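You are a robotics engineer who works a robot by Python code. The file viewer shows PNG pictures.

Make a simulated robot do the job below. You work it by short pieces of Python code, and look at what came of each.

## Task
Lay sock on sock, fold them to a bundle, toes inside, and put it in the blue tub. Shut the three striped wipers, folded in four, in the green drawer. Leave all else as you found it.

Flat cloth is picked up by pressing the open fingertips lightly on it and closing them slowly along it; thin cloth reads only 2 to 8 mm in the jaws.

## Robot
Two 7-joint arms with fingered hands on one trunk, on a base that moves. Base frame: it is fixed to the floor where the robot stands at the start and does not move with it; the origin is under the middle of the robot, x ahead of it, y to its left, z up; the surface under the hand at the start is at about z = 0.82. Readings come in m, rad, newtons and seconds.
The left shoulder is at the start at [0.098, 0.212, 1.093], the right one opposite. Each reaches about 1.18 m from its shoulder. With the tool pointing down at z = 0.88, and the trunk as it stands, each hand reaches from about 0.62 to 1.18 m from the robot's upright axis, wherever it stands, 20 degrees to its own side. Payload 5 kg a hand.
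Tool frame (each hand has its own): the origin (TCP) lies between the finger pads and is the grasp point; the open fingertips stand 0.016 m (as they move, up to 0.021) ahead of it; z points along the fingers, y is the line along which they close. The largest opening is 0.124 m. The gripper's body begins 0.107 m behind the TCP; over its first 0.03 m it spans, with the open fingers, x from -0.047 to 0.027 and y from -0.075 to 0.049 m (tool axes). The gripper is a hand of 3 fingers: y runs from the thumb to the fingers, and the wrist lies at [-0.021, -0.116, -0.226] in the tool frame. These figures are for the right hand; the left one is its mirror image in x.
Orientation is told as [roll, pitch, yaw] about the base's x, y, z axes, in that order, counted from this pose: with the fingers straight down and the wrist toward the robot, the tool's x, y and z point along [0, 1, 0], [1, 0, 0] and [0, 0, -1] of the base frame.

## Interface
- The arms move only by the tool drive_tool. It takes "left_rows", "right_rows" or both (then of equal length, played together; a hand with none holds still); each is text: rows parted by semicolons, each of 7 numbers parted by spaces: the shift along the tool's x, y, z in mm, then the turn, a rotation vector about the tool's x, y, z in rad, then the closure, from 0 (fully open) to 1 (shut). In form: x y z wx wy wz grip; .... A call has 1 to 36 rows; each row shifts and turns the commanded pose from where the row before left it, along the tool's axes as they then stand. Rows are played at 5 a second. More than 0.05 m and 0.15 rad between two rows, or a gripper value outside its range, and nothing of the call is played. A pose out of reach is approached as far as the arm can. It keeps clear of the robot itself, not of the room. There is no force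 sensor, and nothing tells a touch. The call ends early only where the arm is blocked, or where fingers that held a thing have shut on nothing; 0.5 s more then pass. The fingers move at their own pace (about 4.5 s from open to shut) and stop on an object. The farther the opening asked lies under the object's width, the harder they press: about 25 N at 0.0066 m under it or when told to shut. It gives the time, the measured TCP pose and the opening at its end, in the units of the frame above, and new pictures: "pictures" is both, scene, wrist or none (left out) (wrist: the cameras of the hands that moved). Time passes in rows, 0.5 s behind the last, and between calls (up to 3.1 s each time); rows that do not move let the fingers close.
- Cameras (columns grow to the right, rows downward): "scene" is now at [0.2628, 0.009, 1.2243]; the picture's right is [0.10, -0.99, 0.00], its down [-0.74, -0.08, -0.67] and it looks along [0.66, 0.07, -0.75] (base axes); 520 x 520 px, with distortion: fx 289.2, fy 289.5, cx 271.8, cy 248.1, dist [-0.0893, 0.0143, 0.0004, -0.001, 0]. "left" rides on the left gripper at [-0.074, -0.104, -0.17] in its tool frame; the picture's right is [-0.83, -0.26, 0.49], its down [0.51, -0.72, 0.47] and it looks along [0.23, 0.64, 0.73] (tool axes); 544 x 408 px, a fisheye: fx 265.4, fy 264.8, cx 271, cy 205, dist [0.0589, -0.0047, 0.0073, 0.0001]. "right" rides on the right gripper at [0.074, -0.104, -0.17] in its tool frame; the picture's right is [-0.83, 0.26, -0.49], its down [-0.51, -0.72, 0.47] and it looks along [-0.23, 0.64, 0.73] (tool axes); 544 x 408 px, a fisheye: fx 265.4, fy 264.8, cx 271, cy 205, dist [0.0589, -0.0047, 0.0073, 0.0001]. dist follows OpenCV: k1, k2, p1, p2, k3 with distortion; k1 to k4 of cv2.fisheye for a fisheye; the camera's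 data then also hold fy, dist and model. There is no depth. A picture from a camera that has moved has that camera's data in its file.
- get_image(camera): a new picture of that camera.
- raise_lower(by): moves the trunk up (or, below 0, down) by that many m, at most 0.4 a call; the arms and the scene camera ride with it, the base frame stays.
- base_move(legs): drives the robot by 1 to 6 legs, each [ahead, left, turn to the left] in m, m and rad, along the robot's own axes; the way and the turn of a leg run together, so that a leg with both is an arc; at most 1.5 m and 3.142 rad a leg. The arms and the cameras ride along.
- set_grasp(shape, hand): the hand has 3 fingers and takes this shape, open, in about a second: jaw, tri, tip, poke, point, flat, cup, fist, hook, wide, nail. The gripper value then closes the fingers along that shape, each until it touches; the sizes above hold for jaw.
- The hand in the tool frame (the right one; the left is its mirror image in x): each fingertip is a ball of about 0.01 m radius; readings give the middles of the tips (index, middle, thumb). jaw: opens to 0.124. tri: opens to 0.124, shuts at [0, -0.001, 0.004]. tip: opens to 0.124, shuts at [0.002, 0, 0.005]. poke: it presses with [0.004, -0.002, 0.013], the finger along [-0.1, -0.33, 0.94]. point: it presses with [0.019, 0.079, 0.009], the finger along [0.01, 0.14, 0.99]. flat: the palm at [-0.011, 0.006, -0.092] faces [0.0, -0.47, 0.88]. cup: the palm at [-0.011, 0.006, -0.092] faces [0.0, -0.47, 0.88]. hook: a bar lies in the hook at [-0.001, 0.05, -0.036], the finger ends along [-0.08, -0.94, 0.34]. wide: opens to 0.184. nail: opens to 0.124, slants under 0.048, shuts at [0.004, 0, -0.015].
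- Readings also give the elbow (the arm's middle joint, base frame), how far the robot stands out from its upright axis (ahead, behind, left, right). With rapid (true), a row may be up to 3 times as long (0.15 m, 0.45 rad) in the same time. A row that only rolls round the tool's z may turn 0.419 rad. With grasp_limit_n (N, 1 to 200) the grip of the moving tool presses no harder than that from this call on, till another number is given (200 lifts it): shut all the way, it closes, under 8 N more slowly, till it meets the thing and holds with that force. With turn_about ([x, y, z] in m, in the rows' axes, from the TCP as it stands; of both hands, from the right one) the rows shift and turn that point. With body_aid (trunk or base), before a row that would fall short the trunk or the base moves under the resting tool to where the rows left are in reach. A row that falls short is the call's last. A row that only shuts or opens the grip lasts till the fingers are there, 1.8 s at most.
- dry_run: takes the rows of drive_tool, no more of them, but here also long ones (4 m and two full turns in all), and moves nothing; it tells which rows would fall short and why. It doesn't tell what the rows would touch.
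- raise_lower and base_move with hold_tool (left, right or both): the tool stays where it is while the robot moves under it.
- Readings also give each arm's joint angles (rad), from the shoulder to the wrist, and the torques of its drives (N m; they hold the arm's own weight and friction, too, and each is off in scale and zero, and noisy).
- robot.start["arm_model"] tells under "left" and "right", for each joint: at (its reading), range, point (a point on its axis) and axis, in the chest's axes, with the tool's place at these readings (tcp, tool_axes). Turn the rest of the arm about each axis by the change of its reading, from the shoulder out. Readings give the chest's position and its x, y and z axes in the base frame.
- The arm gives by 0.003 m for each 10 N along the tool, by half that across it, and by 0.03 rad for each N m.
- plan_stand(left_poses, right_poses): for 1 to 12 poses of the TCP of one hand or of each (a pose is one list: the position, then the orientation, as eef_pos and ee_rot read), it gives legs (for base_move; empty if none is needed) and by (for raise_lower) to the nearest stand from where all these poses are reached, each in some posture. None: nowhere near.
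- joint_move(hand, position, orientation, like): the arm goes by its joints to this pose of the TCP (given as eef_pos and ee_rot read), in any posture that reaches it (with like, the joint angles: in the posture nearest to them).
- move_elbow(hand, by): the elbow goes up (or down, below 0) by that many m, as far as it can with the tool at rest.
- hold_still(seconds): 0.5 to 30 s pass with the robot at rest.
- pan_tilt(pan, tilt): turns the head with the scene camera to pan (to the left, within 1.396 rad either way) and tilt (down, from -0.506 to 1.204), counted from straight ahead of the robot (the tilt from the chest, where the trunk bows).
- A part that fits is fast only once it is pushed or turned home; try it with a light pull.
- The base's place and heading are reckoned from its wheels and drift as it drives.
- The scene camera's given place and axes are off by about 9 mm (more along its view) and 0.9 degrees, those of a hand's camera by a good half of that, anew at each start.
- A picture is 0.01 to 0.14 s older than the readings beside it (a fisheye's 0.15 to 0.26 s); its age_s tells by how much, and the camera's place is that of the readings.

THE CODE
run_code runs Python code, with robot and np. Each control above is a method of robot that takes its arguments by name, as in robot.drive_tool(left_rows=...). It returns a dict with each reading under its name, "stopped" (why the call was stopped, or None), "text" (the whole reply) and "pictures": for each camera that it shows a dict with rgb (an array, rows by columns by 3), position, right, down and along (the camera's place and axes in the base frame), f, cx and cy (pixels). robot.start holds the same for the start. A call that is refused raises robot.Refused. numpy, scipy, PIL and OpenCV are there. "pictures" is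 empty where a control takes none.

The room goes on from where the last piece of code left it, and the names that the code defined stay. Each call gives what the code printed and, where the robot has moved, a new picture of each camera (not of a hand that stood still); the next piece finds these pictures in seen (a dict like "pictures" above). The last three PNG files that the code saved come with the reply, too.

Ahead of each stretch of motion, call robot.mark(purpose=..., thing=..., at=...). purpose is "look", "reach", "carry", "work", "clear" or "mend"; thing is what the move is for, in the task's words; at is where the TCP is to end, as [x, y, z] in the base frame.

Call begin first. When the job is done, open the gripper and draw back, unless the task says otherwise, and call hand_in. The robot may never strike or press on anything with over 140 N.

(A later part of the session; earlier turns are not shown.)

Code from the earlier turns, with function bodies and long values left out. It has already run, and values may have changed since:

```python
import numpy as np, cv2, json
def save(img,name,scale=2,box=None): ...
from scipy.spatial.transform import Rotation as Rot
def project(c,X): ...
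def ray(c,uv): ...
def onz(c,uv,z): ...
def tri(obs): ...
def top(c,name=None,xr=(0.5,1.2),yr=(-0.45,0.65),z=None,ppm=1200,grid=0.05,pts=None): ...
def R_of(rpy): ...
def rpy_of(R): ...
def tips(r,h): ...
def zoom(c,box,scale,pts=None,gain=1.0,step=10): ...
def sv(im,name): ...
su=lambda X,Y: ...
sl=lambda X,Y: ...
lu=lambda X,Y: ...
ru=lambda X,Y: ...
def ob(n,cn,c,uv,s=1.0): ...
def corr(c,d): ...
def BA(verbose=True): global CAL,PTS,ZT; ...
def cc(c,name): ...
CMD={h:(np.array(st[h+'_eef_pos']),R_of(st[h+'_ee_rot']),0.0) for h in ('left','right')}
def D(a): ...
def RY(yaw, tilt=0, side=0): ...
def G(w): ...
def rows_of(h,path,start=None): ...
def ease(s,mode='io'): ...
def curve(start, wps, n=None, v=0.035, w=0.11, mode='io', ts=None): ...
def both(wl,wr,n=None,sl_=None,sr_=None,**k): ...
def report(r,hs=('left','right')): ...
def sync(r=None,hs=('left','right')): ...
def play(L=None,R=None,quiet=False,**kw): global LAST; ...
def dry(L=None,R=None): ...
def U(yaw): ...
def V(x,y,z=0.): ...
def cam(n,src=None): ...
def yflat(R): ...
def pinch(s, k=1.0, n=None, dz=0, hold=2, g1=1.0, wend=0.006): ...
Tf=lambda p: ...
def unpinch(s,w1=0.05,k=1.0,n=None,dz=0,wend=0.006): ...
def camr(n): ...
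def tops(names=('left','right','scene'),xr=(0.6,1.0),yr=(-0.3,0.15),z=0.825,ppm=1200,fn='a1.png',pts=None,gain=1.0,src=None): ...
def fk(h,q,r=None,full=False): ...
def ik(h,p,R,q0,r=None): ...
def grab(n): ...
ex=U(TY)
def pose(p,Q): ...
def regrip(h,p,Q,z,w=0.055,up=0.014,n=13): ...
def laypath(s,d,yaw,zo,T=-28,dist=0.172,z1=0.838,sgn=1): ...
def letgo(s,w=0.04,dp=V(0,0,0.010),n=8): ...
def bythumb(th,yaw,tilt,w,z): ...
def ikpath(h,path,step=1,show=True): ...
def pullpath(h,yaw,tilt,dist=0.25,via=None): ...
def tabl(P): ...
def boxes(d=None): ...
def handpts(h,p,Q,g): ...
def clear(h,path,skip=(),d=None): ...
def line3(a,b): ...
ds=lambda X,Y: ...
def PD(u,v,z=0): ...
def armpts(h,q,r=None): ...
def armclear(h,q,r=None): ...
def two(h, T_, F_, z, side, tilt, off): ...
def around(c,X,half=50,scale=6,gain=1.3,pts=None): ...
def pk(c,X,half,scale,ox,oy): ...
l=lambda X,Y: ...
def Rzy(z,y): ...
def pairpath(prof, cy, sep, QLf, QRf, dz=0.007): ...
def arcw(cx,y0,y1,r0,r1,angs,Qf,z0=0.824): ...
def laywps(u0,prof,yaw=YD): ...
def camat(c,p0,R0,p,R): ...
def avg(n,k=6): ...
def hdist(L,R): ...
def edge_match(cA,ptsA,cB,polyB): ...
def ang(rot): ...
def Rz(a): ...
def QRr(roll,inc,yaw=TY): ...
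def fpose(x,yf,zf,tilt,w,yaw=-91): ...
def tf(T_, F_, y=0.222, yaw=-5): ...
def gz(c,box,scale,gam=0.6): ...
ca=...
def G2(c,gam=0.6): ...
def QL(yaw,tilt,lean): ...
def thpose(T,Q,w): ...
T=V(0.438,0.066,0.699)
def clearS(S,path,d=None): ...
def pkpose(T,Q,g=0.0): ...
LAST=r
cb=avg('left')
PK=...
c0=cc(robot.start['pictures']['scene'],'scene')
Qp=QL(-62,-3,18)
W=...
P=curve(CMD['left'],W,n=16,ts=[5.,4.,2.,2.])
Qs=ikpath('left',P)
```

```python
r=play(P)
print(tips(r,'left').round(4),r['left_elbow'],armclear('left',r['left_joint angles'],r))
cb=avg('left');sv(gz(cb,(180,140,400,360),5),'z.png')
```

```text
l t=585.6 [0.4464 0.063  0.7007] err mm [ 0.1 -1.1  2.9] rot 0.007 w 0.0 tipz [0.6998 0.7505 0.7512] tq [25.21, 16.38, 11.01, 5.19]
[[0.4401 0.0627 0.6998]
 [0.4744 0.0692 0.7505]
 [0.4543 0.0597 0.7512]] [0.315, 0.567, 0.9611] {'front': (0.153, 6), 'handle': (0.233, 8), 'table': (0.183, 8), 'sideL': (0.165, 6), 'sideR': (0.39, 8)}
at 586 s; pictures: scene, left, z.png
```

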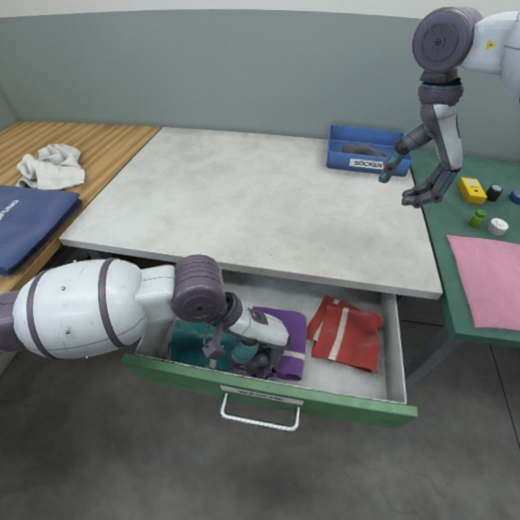

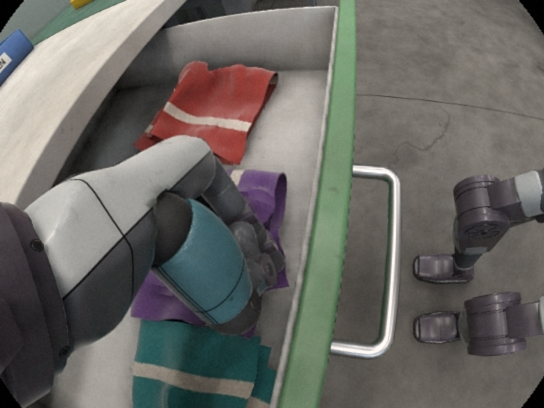

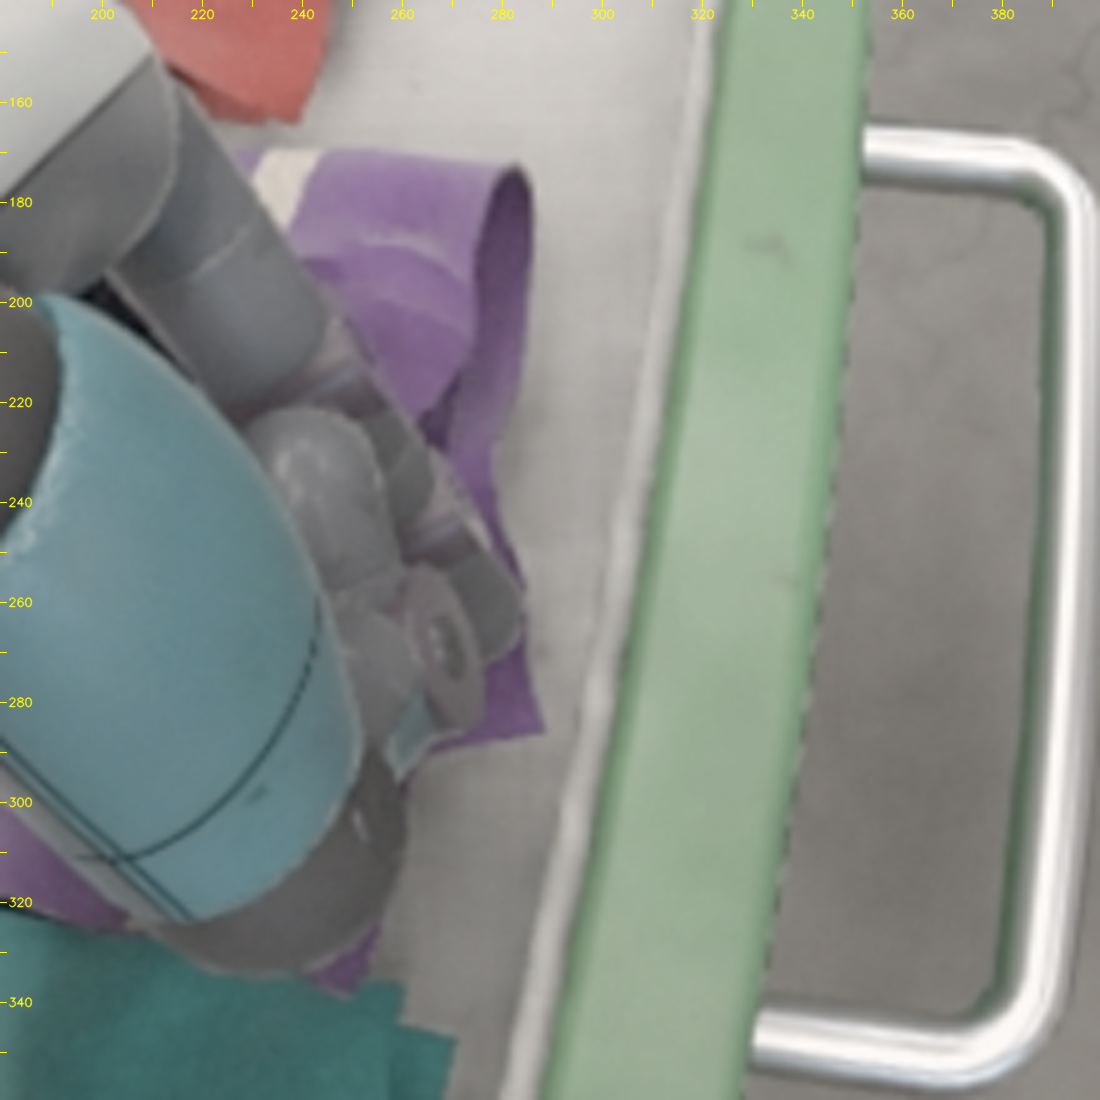

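```python
print(onz(cb,(288,286),0.691),onz(cb,(250,338),0.70))
P=curve(CMD['left'],[pkpose(V(0.4385,0.0975,0.6995),Qp)],n=7)
print(clearS(PK,P))
r=play(P)
cb=avg('left');sv(gz(cb,(180,120,400,360),5),'z.png')
```

```text
[[0.4275 0.0785 0.691 ]] [[0.4503 0.1238 0.7   ]]
{'front': (0.01, 6, 6), 'handle': (0.039, 6, 0), 'table': (0.101, 1, 8), 'sideL': (0.116, 6, 10), 'sideR': (0.204, 0, 8)}
l t=587.5 [0.4467 0.0927 0.702 ] err mm [-0.1 -2.4  3.2] rot 0.009 w 0.0 tipz [0.699  0.7518 0.7531] tq [23.38, 20.56, 9.75, 5.08]
at 587 s; pictures: scene, left, z.png
```

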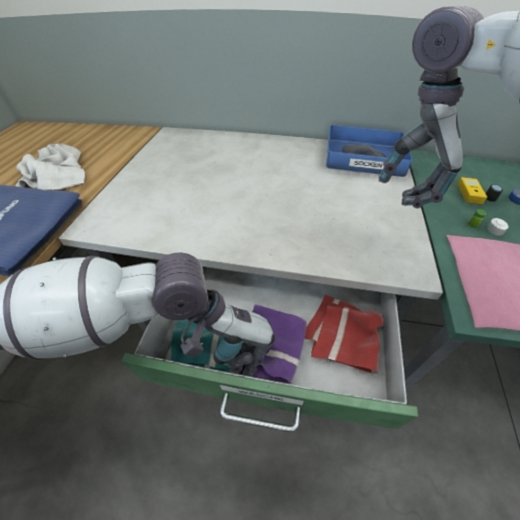

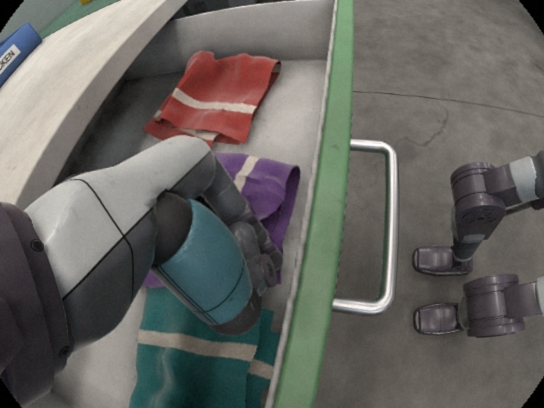

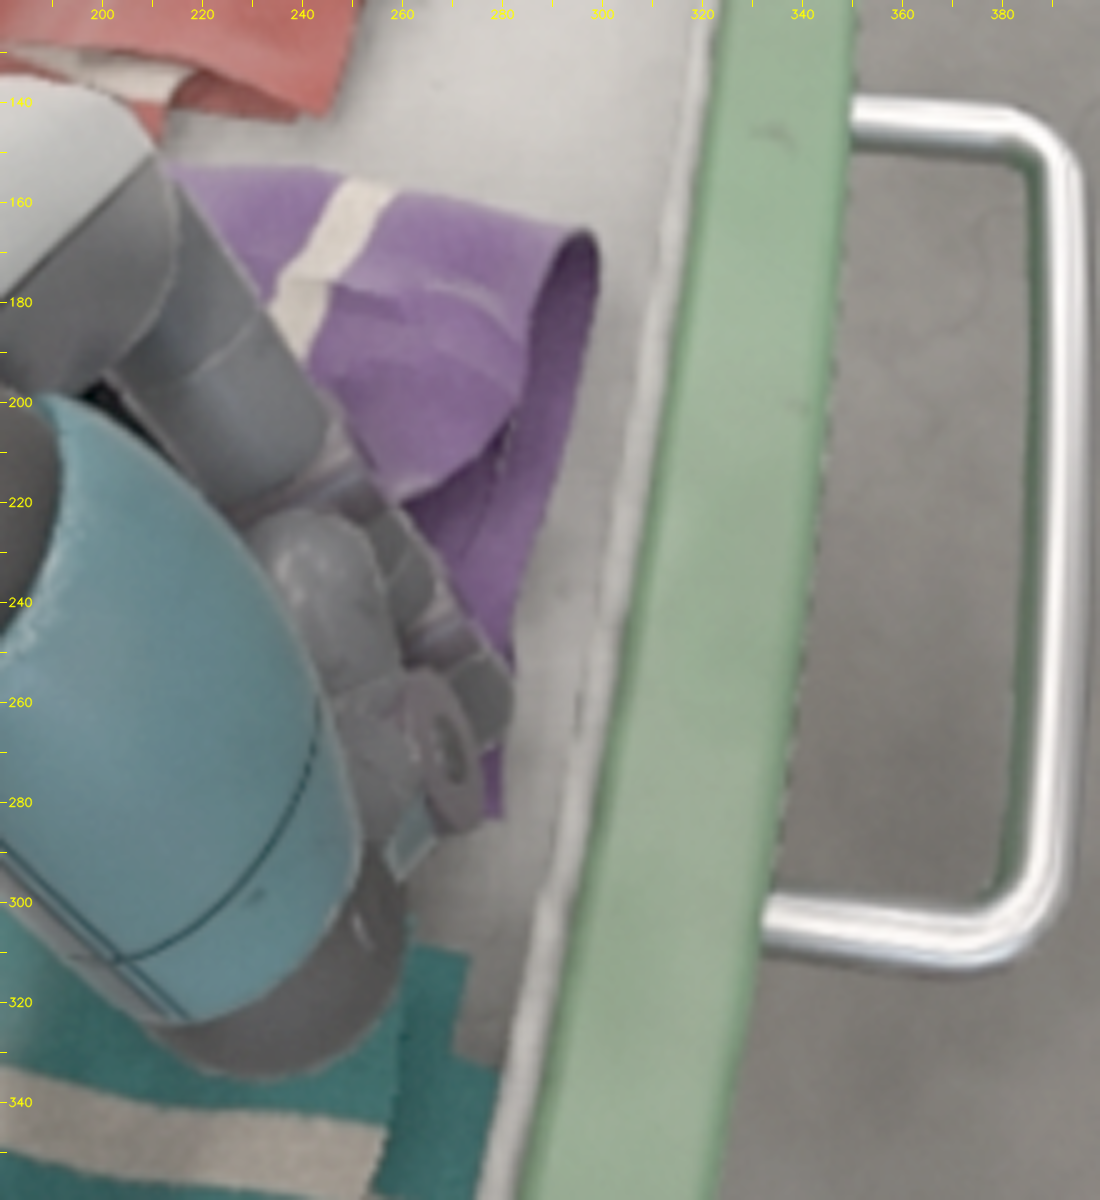

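```python
print(onz(cb,(280,283),0.691),onz(cb,(297,166),0.695))
robot.mark(purpose='clear',thing='purple striped wiper in the green drawer',at=[0.485,0.12,0.79])
P=curve(CMD['left'],[pkpose(V(0.439,0.095,0.716),Qp),pkpose(V(0.452,0.10,0.75),QL(-58,-3,16)),pkpose(V(0.48,0.12,0.79),QL(-45,-4,10))],n=9,ts=[2.,2.,2.5])
print(clearS(PK,P));r=dry(P)
if 'every row' in r['text']:
    r=play(P)
    cb=avg('left');csa=avg('scene')
    top(G2(cb),'t.png',xr=(0.40,0.66),yr=(-0.08,0.30),z=0.696,ppm=4000,grid=0.02)
```

```text
[[0.435  0.1064 0.691 ]] [[ 0.4312 -0.0062  0.695 ]]
{'front': (0.01, 1, 6), 'handle': (0.038, 2, 0), 'table': (0.082, 8, 3), 'sideL': (0.119, 0, 10), 'sideR': (0.23, 1, 8)}
every row is in reach
left fingertips at the last pose, as now bent (base frame): [[0.485, 0.117, 0.787], [0.507, 0.128, 0.844], [0.489, 0.114, 0.841]]
l t=589.7 [0.488  0.1196 0.7904] err mm [-0.6 -0.4  0.1] rot 0.006 w 0.0 tipz [0.7866 0.8439 0.8407] tq [27.31, 16.38, 13.82, 6.0]
at 590 s; pictures: scene, left, t.png
```

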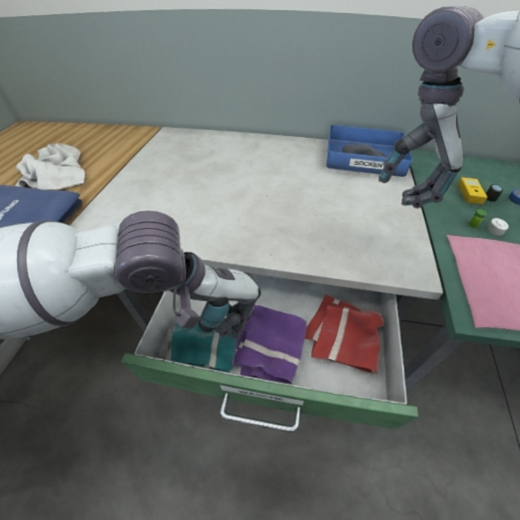

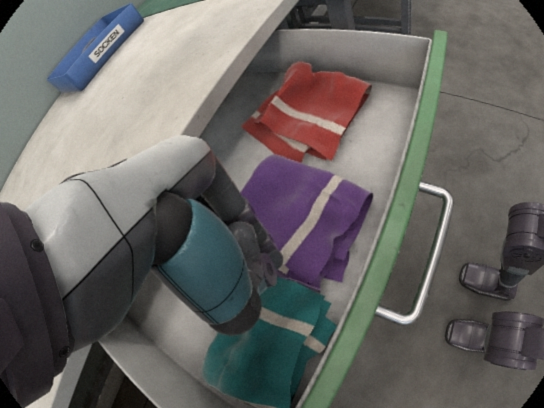

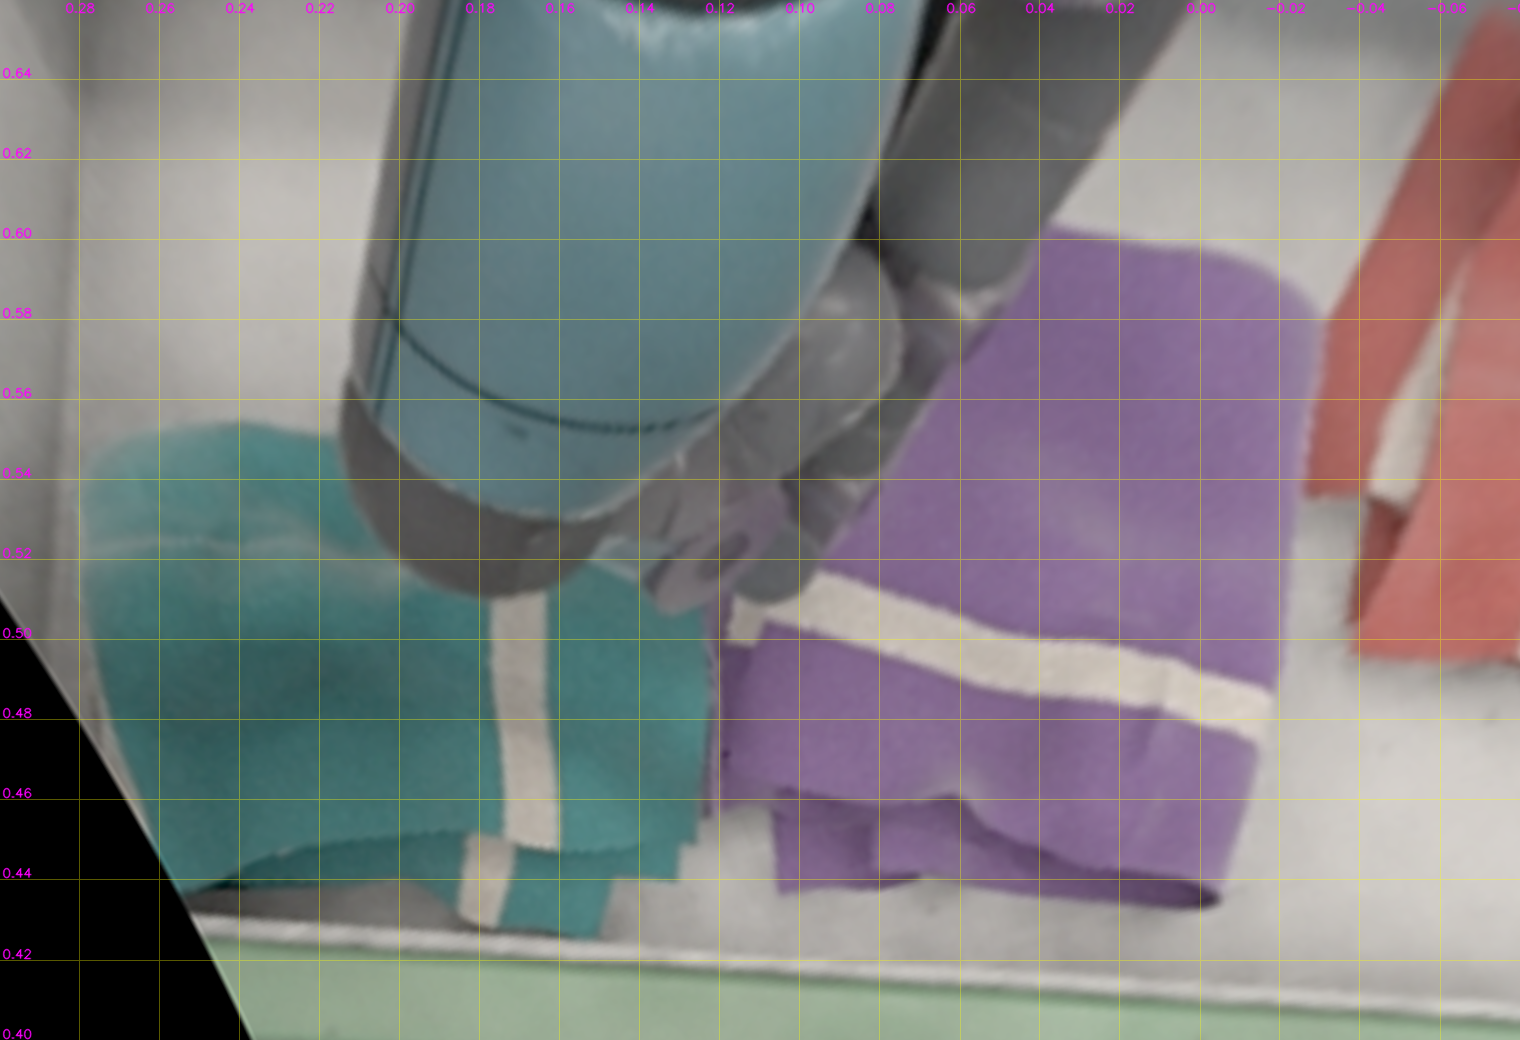

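```python
print(ca['position'],cb['position'],csa['position'])
ims=[]
for c in (ca,cb,csa):
    row=[]
    for z in (0.696,0.712,0.728):
        im=top(G2(c),'tmp.png',xr=(0.41,0.58),yr=(0.10,0.32),z=z+(0.005 if c is csa else 0),ppm=2800,grid=0.02);row.append(im)
    ims.append(np.hstack(row))
sv(np.vstack(ims),'t.png')
sv(np.hstack([gz(csa,(160,305,250,385),9,0.7),gz(cb,(195,270,345,403),5.414,0.7)[:720]]),'z.png')
```

```text
[ 0.4076 -0.0222  0.9737] [0.4032 0.13   0.9906] [0.2504 0.0194 1.3134]
at 590 s; pictures: tmp.png, t.png, z.png
```

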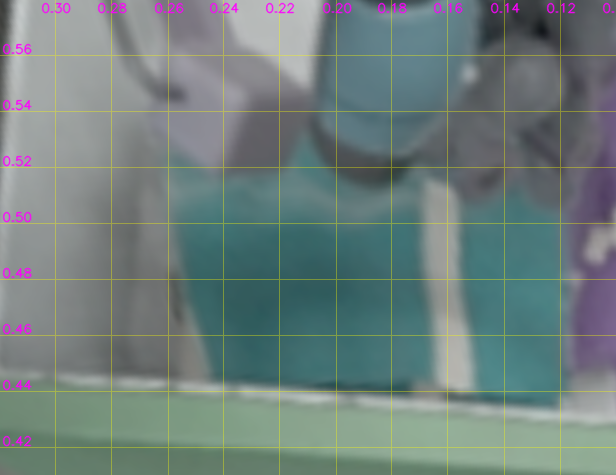

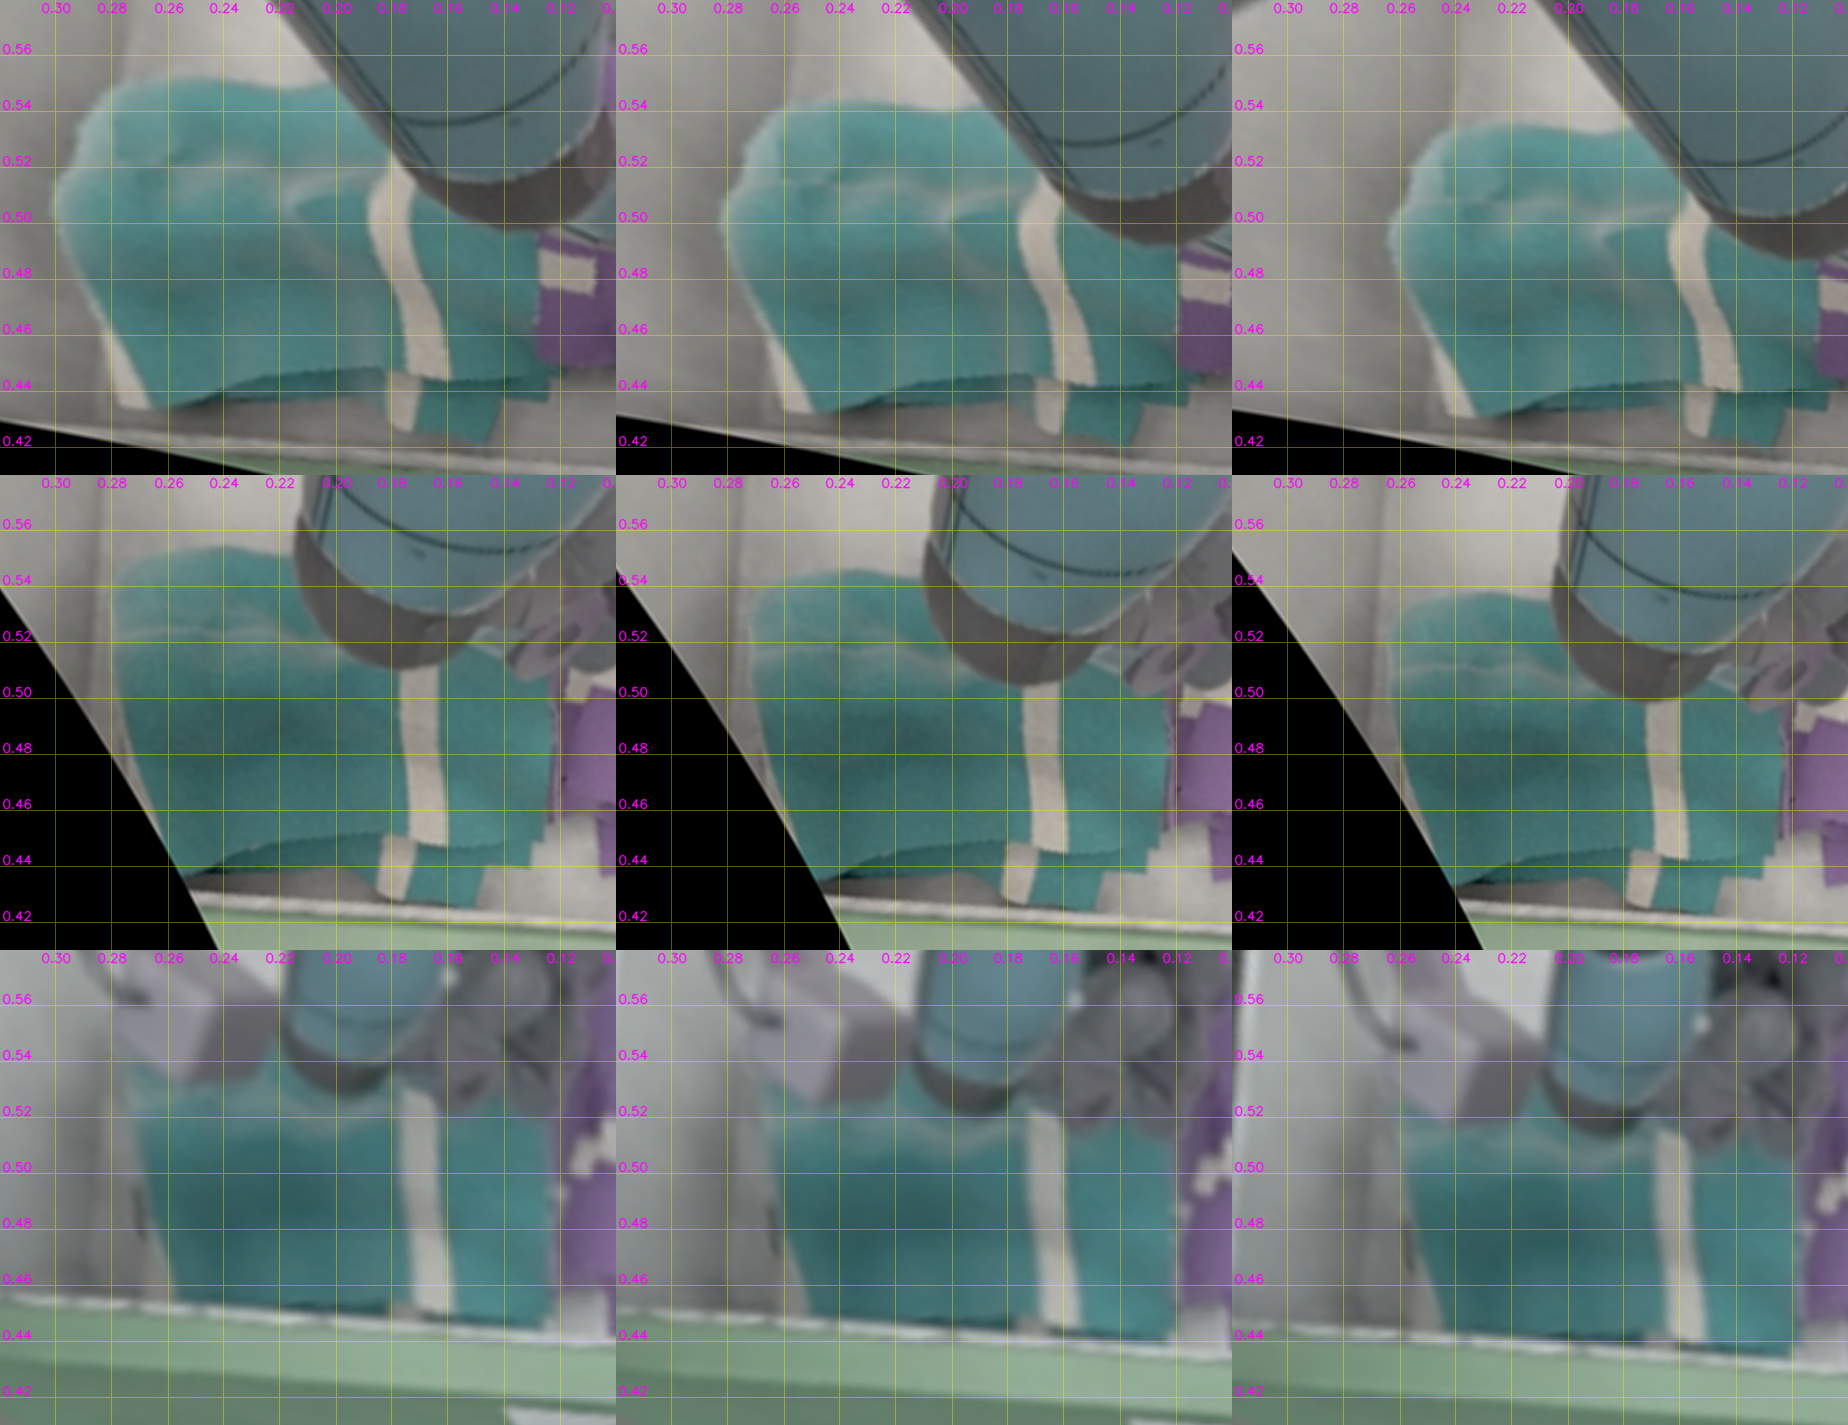

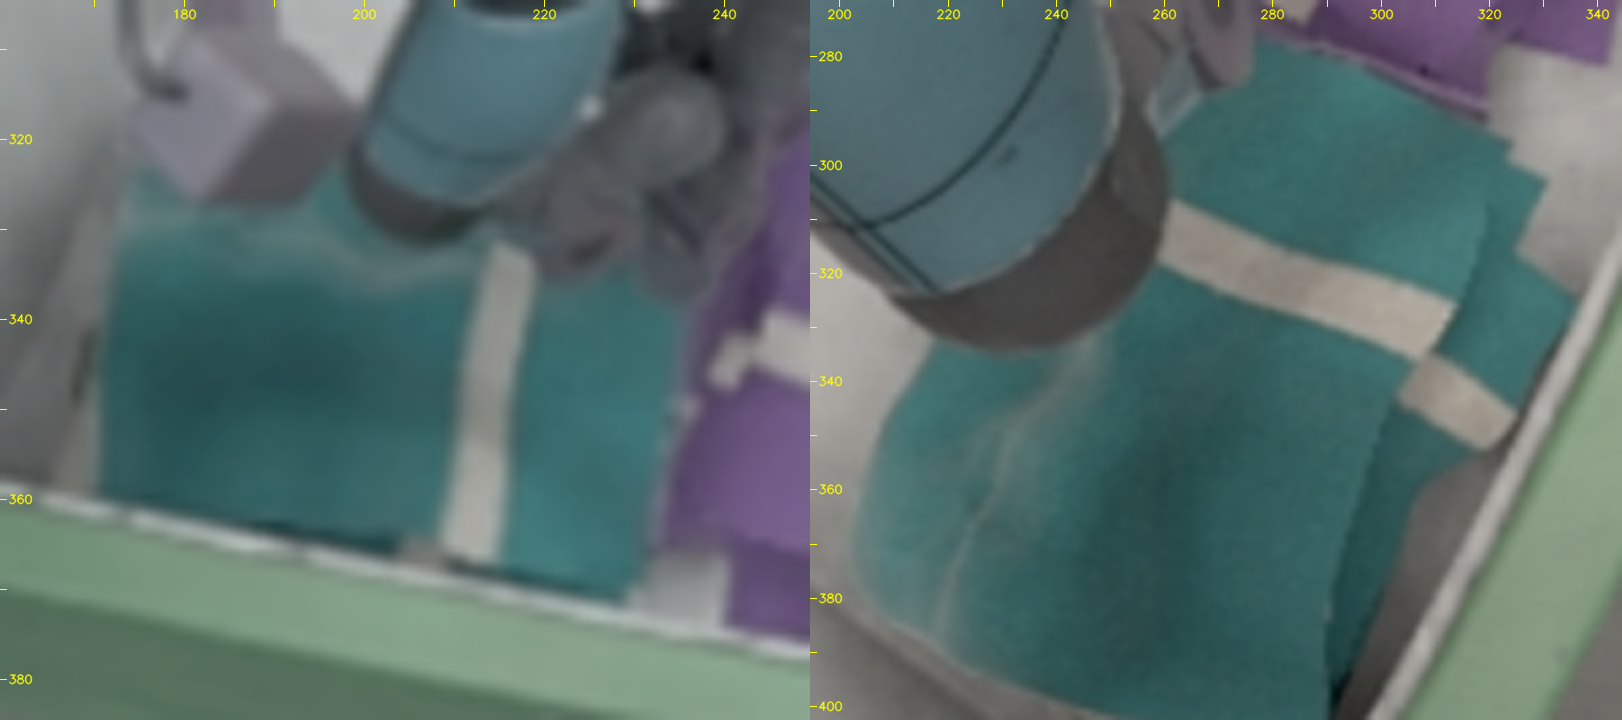

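```python
A0=V(0.534,0.212,0.702);A1=V(0.572,0.210,0.702)
for yaw,tilt,lean in [(-45,-4,0),(-45,0,-5),(-45,5,-5),(-30,5,0),(-30,10,0),(-15,10,0),(-30,0,-5),(-55,-5,-8)]:
    Q=QL(yaw,tilt,lean);ss=[pkpose(A0,Q),pkpose(A1,Q)];P_=ss[0][0]+PK[:,:3]@Q.T
    low=(P_[2:,2]-PK[2:,3]).min()-(A0[2]-0.01);c=clearS(PK,ss)
    q,e,er=ik('left',ss[0][0],Q,LAST['left_joint angles'])
    print(yaw,tilt,lean,'low %.3f'%low,c['front'][0],c['table'],c['sideL'],np.round(q,2),round(e,4),armclear('left',q),'fd',(Q@V(0.1,-0.33,0.94)).round(2))
```

```text
-45 -4 0 low 0.040 0.066 (-0.002, 1, 8) (0.019, 1, 7) [ 1.28  1.19 -1.24  2.2   0.9  -0.82  0.3 ] 0.0 {'front': (0.162, 8), 'handle': (0.292, 8), 'table': (0.197, 8), 'sideL': (0.162, 8), 'sideR': (0.52, 8)} fd [-0.21  0.35 -0.91]
-45 0 -5 low 0.044 0.054 (0.012, 1, 8) (0.014, 1, 7) [ 1.2   1.25 -1.23  2.24  0.71 -0.67  0.39] 0.0 {'front': (0.139, 8), 'handle': (0.282, 8), 'table': (0.216, 8), 'sideL': (0.149, 8), 'sideR': (0.526, 8)} fd [-0.08  0.3  -0.95]
-45 5 -5 low 0.042 0.045 (0.019, 1, 8) (0.009, 1, 7) [ 1.14  1.28 -1.21  2.24  0.62 -0.54  0.43] 0.0 {'front': (0.127, 8), 'handle': (0.281, 8), 'table': (0.223, 8), 'sideL': (0.14, 8), 'sideR': (0.535, 8)} fd [-0.02  0.24 -0.97]
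-30 5 0 low 0.044 0.049 (0.008, 1, 8) (0.02, 1, 7) [ 1.09  1.24 -1.15  2.28  0.47 -0.76  0.78] 0.0 {'front': (0.133, 8), 'handle': (0.268, 8), 'table': (0.232, 8), 'sideL': (0.144, 8), 'sideR': (0.514, 8)} fd [-0.16  0.21 -0.97]
-30 10 0 low 0.042 0.042 (0.017, 1, 8) (0.017, 1, 7) [ 1.    1.26 -1.1   2.29  0.33 -0.67  0.86] 0.0 {'front': (0.12, 8), 'handle': (0.264, 8), 'table': (0.242, 8), 'sideL': (0.133, 8), 'sideR': (0.519, 8)} fd [-0.09  0.17 -0.98]
-15 10 0 low 0.042 0.038 (0.018, 1, 8) (0.025, 1, 9) [ 0.96  1.21 -1.09  2.34  0.13 -0.92  1.16] 0.0 {'front': (0.12, 8), 'handle': (0.24, 8), 'table': (0.26, 8), 'sideL': (0.133, 8), 'sideR': (0.486, 8)} fd [-0.13  0.14 -0.98]
-30 0 -5 low 0.044 0.048 (0.009, 1, 8) (0.023, 1, 7) [ 1.1   1.23 -1.16  2.29  0.44 -0.81  0.78] 0.0 {'front': (0.134, 8), 'handle': (0.264, 8), 'table': (0.235, 8), 'sideL': (0.146, 8), 'sideR': (0.507, 8)} fd [-0.15  0.25 -0.96]
-55 -5 -8 low 0.043 0.057 (0.015, 1, 8) (0.015, 1, 7) [ 1.28  1.22 -1.28  2.22  0.86 -0.71  0.13] 0.0 {'front': (0.151, 8), 'handle': (0.287, 8), 'table': (0.206, 8), 'sideL': (0.157, 8), 'sideR': (0.523, 8)} fd [-0.03  0.38 -0.92]
at 590 s; pictures: none, as the robot has not moved
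```

```python
Qt=QL(-42,1,-7)
A0=V(0.533,0.204,0.7005);A1=V(0.570,0.202,0.7005)
P=curve(CMD['left'],[pkpose(V(0.522,0.185,0.765),QL(-43,0,-3)),pkpose(A0+V(0.001,0,0.02),Qt),pkpose(A0,Qt)],n=11,ts=[4.,2.5,2.])
P2=curve(P[-1],[pkpose(A1,Qt)],n=7)
print(clearS(PK,P+P2));Qs=ikpath('left',P+P2);print(min(armclear('left',q)['front'][0] for q in Qs))
r=dry(P+P2)
if 'every row' in r['text']:
    robot.mark(purpose='work',thing='smooth the hump of the teal striped wiper',at=list(A1))
    r=play(P);print(tips(r,'left').round(4),armclear('left',r['left_joint angles'],r))
```

```text
{'front': (0.046, 15, 12), 'handle': (0.105, 0, 0), 'table': (0.018, 17, 8), 'sideL': (0.022, 15, 7), 'sideR': (0.288, 0, 2)}
  min [ 1.13  1.07 -1.2   2.19  0.54 -1.15  0.45] max [ 1.4   1.26 -1.18  2.36  1.03 -0.66  0.53] err 0.0
0.129
every row is in reach
left fingertips at the last pose, as now bent (base frame): [[0.577, 0.198, 0.699], [0.575, 0.216, 0.759], [0.562, 0.2, 0.752]]
l t=592.3 [0.5408 0.2043 0.7038] err mm [-0.2 -0.3  0. ] rot 0.002 w 0.0 tipz [0.6998 0.7596 0.7519] tq [19.65, 28.3, 13.03, 6.67]
[[0.5401 0.1997 0.6998]
 [0.5391 0.218  0.7596]
 [0.5248 0.2012 0.7519]] {'front': (0.129, 8), 'handle': (0.267, 8), 'table': (0.226, 8), 'sideL': (0.14, 8), 'sideR': (0.515, 8)}
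at 592 s; pictures: scene, left
```

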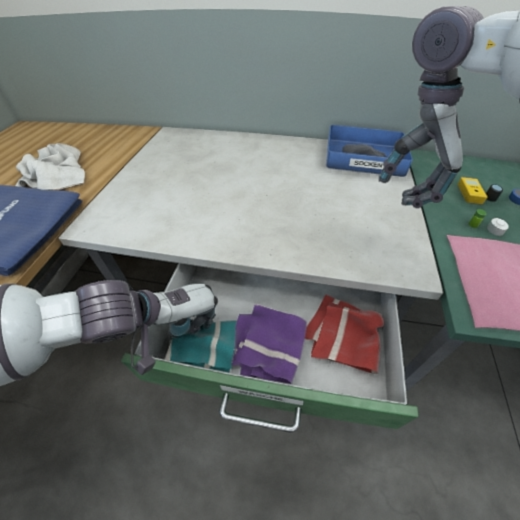

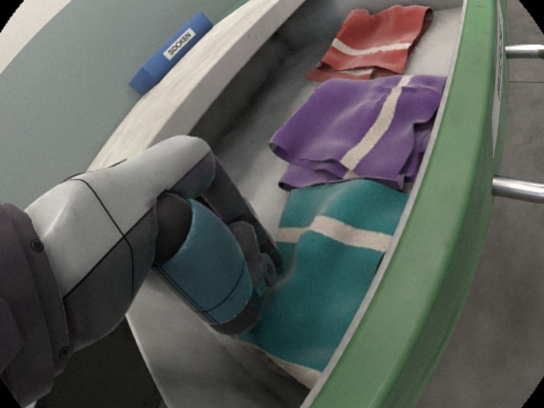

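```python
cb=avg('left');csa=avg('scene')
tp=tips(LAST,'left')[0];print(LAST['left_fingertips'])
sv(np.hstack([around(G2(cb),tp,80,5,gain=1,pts=[tp,tp-V(0,0,0.01)]),around(G2(csa),tp,40,10,gain=1,pts=[tp,tp-V(0,0,0.01)])]),'z.png')
```

```text
[[-0.0042, 0.0021, 0.004], [0.0132, -0.004, -0.0558], [-0.0094, -0.0041, -0.0497]]
at 592 s; pictures: z.png
```

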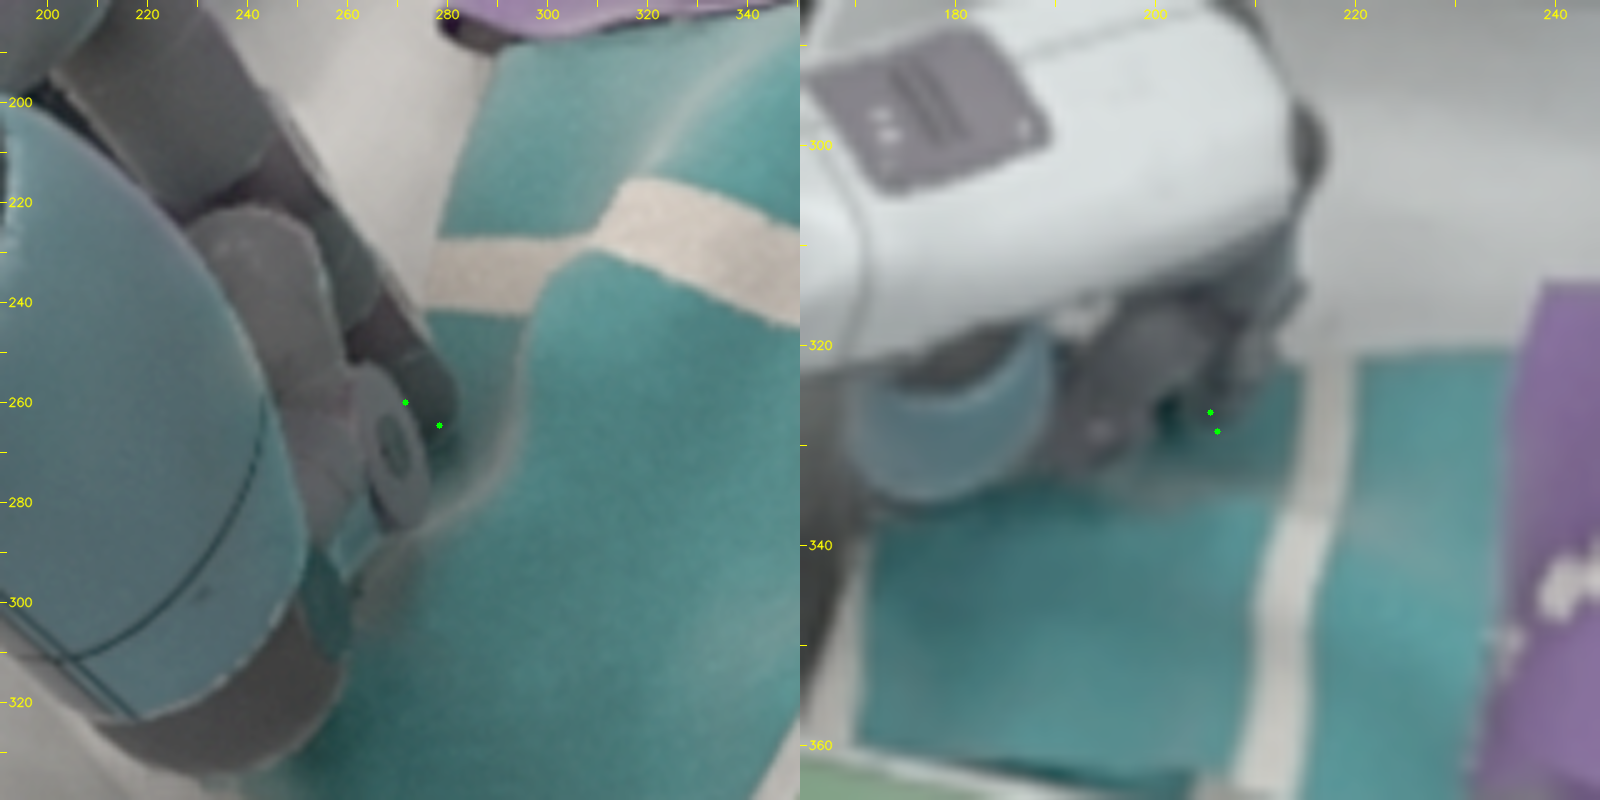

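```python
s=CMD['left']
P=[(s[0]+V(0,0,-0.002),s[1],0.0),(s[0]+V(0,0,-0.0035),s[1],0.0)]
P+=curve(P[-1],[(P[-1][0]+ex*0.033,s[1],0.0)],n=7)
r=play(P);print(tips(r,'left').round(4))
cb=avg('left');csa=avg('scene')
tp=tips(LAST,'left')[0]
sv(np.hstack([around(G2(cb),V(0.51,0.19,0.7),133,3,gain=1),around(G2(csa),V(0.51,0.17,0.7),57,7,gain=1)]),'z.png')
```

```text
l t=594.5 [0.5725 0.2022 0.7015] err mm [-1.4 -0.1  1.2] rot 0.003 w 0.0 tipz [0.6978 0.7573 0.7496] tq [21.28, 27.32, 12.0, 4.56]
[[0.5713 0.1982 0.6978]
 [0.5709 0.2159 0.7573]
 [0.5566 0.199  0.7496]]
at 594 s; pictures: scene, left, z.png
```

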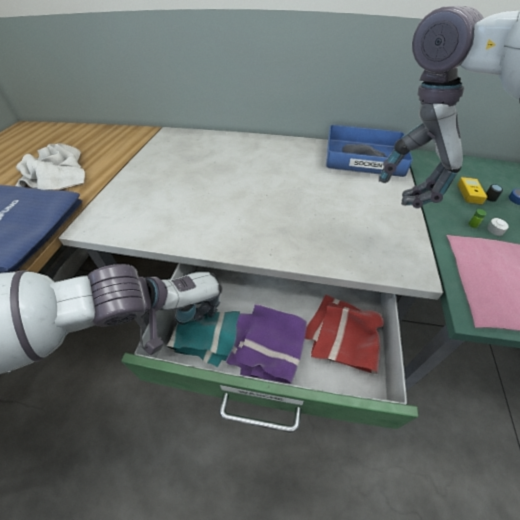

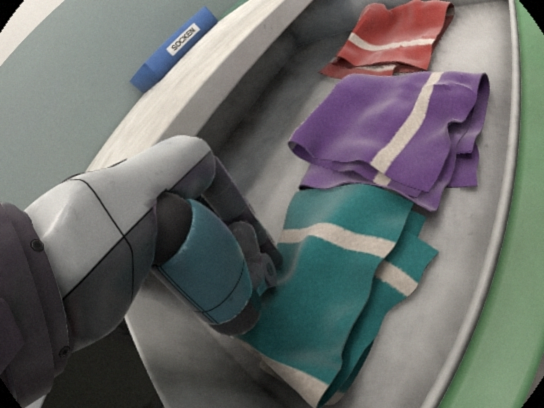

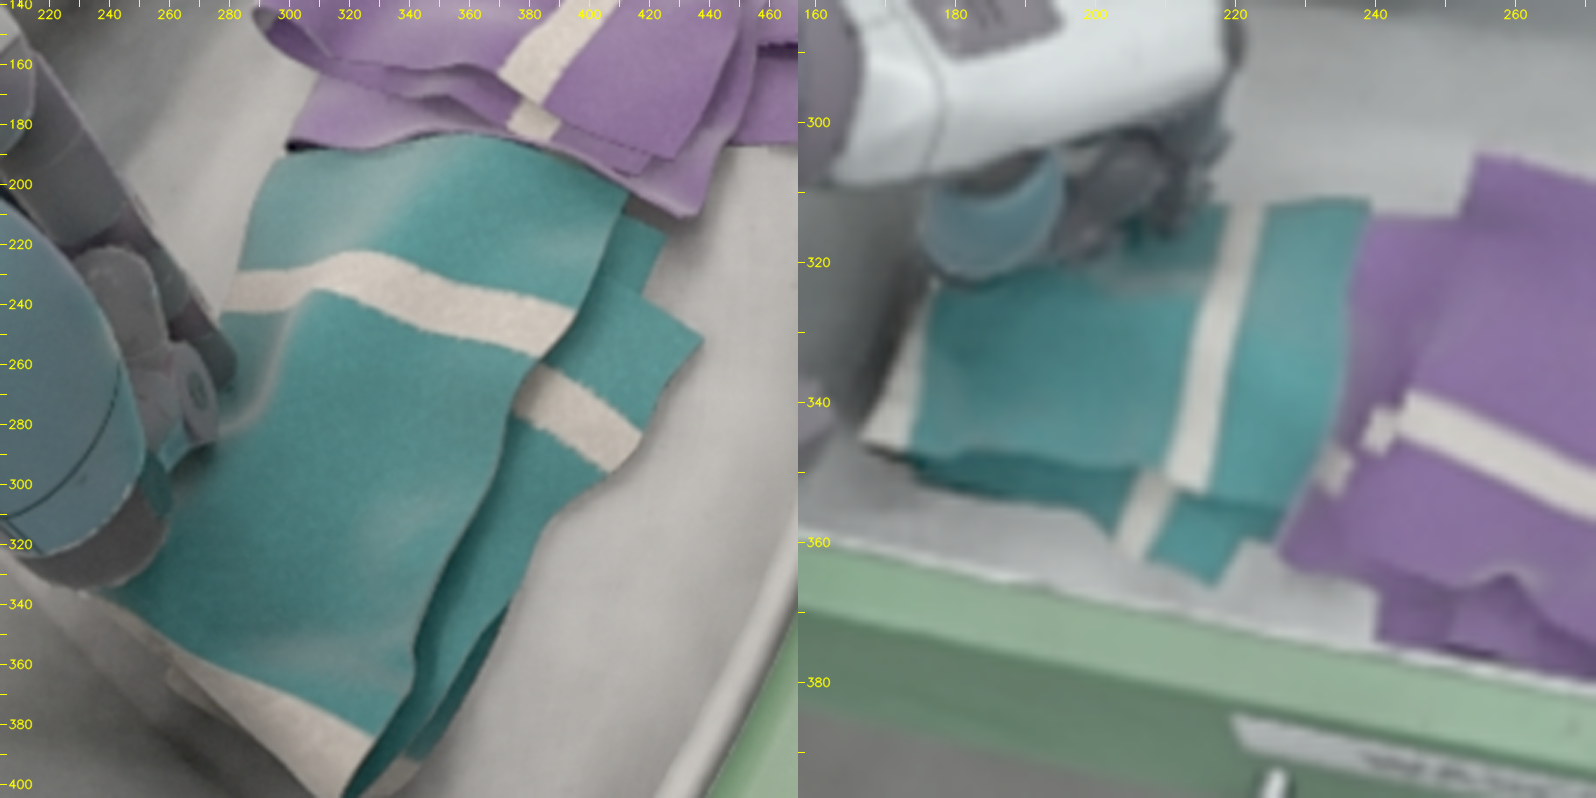

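```python
print(cb['position'])
ims=[]
for c in (cb,csa):
    row=[]
    for z in (0.694,0.708,0.722):
        im=top(G2(c),'tmp.png',xr=(0.43,0.62),yr=(0.09,0.31),z=z+(0.005 if c is csa else 0),ppm=2900,grid=0.02);row.append(im)
    ims.append(np.hstack(row))
sv(np.vstack(ims),'t.png')
for yaw in (-4,-12,-20):
  for y in (0.19,0.21):
    for side in (0,-8,8):
        s=(V(0.52,y,0.703),RY(yaw,0,side),G(0.095))
        q,e,er=ik('left',s[0],s[1],LAST['left_joint angles'])
        c=clear('left',[s]);print(yaw,y,side,c['front'],c['table'],c['sideL'],np.round(q,2),armclear('left',q)['front'])
```

```text
[0.422  0.2205 0.8568]
-4 0.19 0 (0.018, 0, 7) (0.037, 0, 4) (0.053, 0, 8) [ 1.01  1.07 -1.08  2.37  0.28 -1.28  1.21] (0.142, 8)
-4 0.19 -8 (0.018, 0, 7) (0.038, 0, 4) (0.038, 0, 8) [ 0.97  1.14 -1.04  2.36  0.34 -1.09  1.26] (0.136, 8)
-4 0.19 8 (0.018, 0, 7) (0.037, 0, 4) (0.06, 0, 1) [ 1.04  1.   -1.12  2.38  0.21 -1.46  1.15] (0.142, 8)
-4 0.21 0 (0.016, 0, 7) (0.038, 0, 4) (0.038, 0, 8) [ 1.01  1.12 -1.08  2.37  0.29 -1.23  1.21] (0.142, 8)
-4 0.21 -8 (0.016, 0, 7) (0.039, 0, 4) (0.024, 0, 8) [ 0.97  1.19 -1.05  2.35  0.35 -1.04  1.27] (0.136, 8)
-4 0.21 8 (0.016, 0, 7) (0.038, 0, 4) (0.04, 0, 1) [ 1.03  1.05 -1.11  2.38  0.22 -1.41  1.15] (0.142, 8)
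-12 0.19 0 (0.018, 0, 7) (0.037, 0, 4) (0.05, 0, 8) [ 1.03  1.11 -1.1   2.36  0.33 -1.16  1.09] (0.142, 8)
-12 0.19 -8 (0.02, 0, 7) (0.037, 0, 4) (0.035, 0, 8) [ 1.01  1.17 -1.07  2.34  0.42 -0.98  1.12] (0.136, 8)
-12 0.19 8 (0.017, 0, 7) (0.038, 0, 4) (0.064, 0, 8) [ 1.05  1.04 -1.13  2.38  0.24 -1.33  1.04] (0.142, 8)
-12 0.21 0 (0.017, 0, 7) (0.038, 0, 4) (0.035, 0, 8) [ 1.03  1.16 -1.1   2.36  0.35 -1.11  1.09] (0.142, 8)
-12 0.21 -8 (0.018, 0, 7) (0.038, 0, 4) (0.022, 0, 8) [ 1.01  1.22 -1.08  2.33  0.44 -0.92  1.12] (0.136, 8)
-12 0.21 8 (0.016, 0, 7) (0.039, 0, 4) (0.046, 0, 7) [ 1.05  1.1  -1.13  2.38  0.26 -1.28  1.05] (0.142, 8)
-20 0.19 0 (0.02, 0, 7) (0.038, 0, 4) (0.047, 0, 8) [ 1.06  1.15 -1.12  2.35  0.4  -1.04  0.96] (0.142, 8)
-20 0.19 -8 (0.023, 0, 7) (0.037, 0, 4) (0.032, 0, 8) [ 1.06  1.2  -1.11  2.31  0.52 -0.87  0.96] (0.136, 8)
-20 0.19 8 (0.018, 0, 7) (0.04, 0, 4) (0.057, 0, 7) [ 1.07  1.09 -1.15  2.37  0.29 -1.21  0.93] (0.142, 8)
-20 0.21 0 (0.019, 0, 7) (0.039, 0, 4) (0.029, 0, 7) [ 1.06  1.19 -1.12  2.34  0.42 -0.99  0.95] (0.142, 8)
-20 0.21 -8 (0.021, 0, 7) (0.038, 0, 4) (0.02, 0, 8) [ 1.06  1.24 -1.12  2.3   0.55 -0.82  0.94] (0.136, 8)
-20 0.21 8 (0.017, 0, 7) (0.041, 0, 4) (0.037, 0, 7) [ 1.07  1.14 -1.14  2.37  0.3  -1.16  0.93] (0.142, 8)
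at 594 s; pictures: tmp.png, t.png
```

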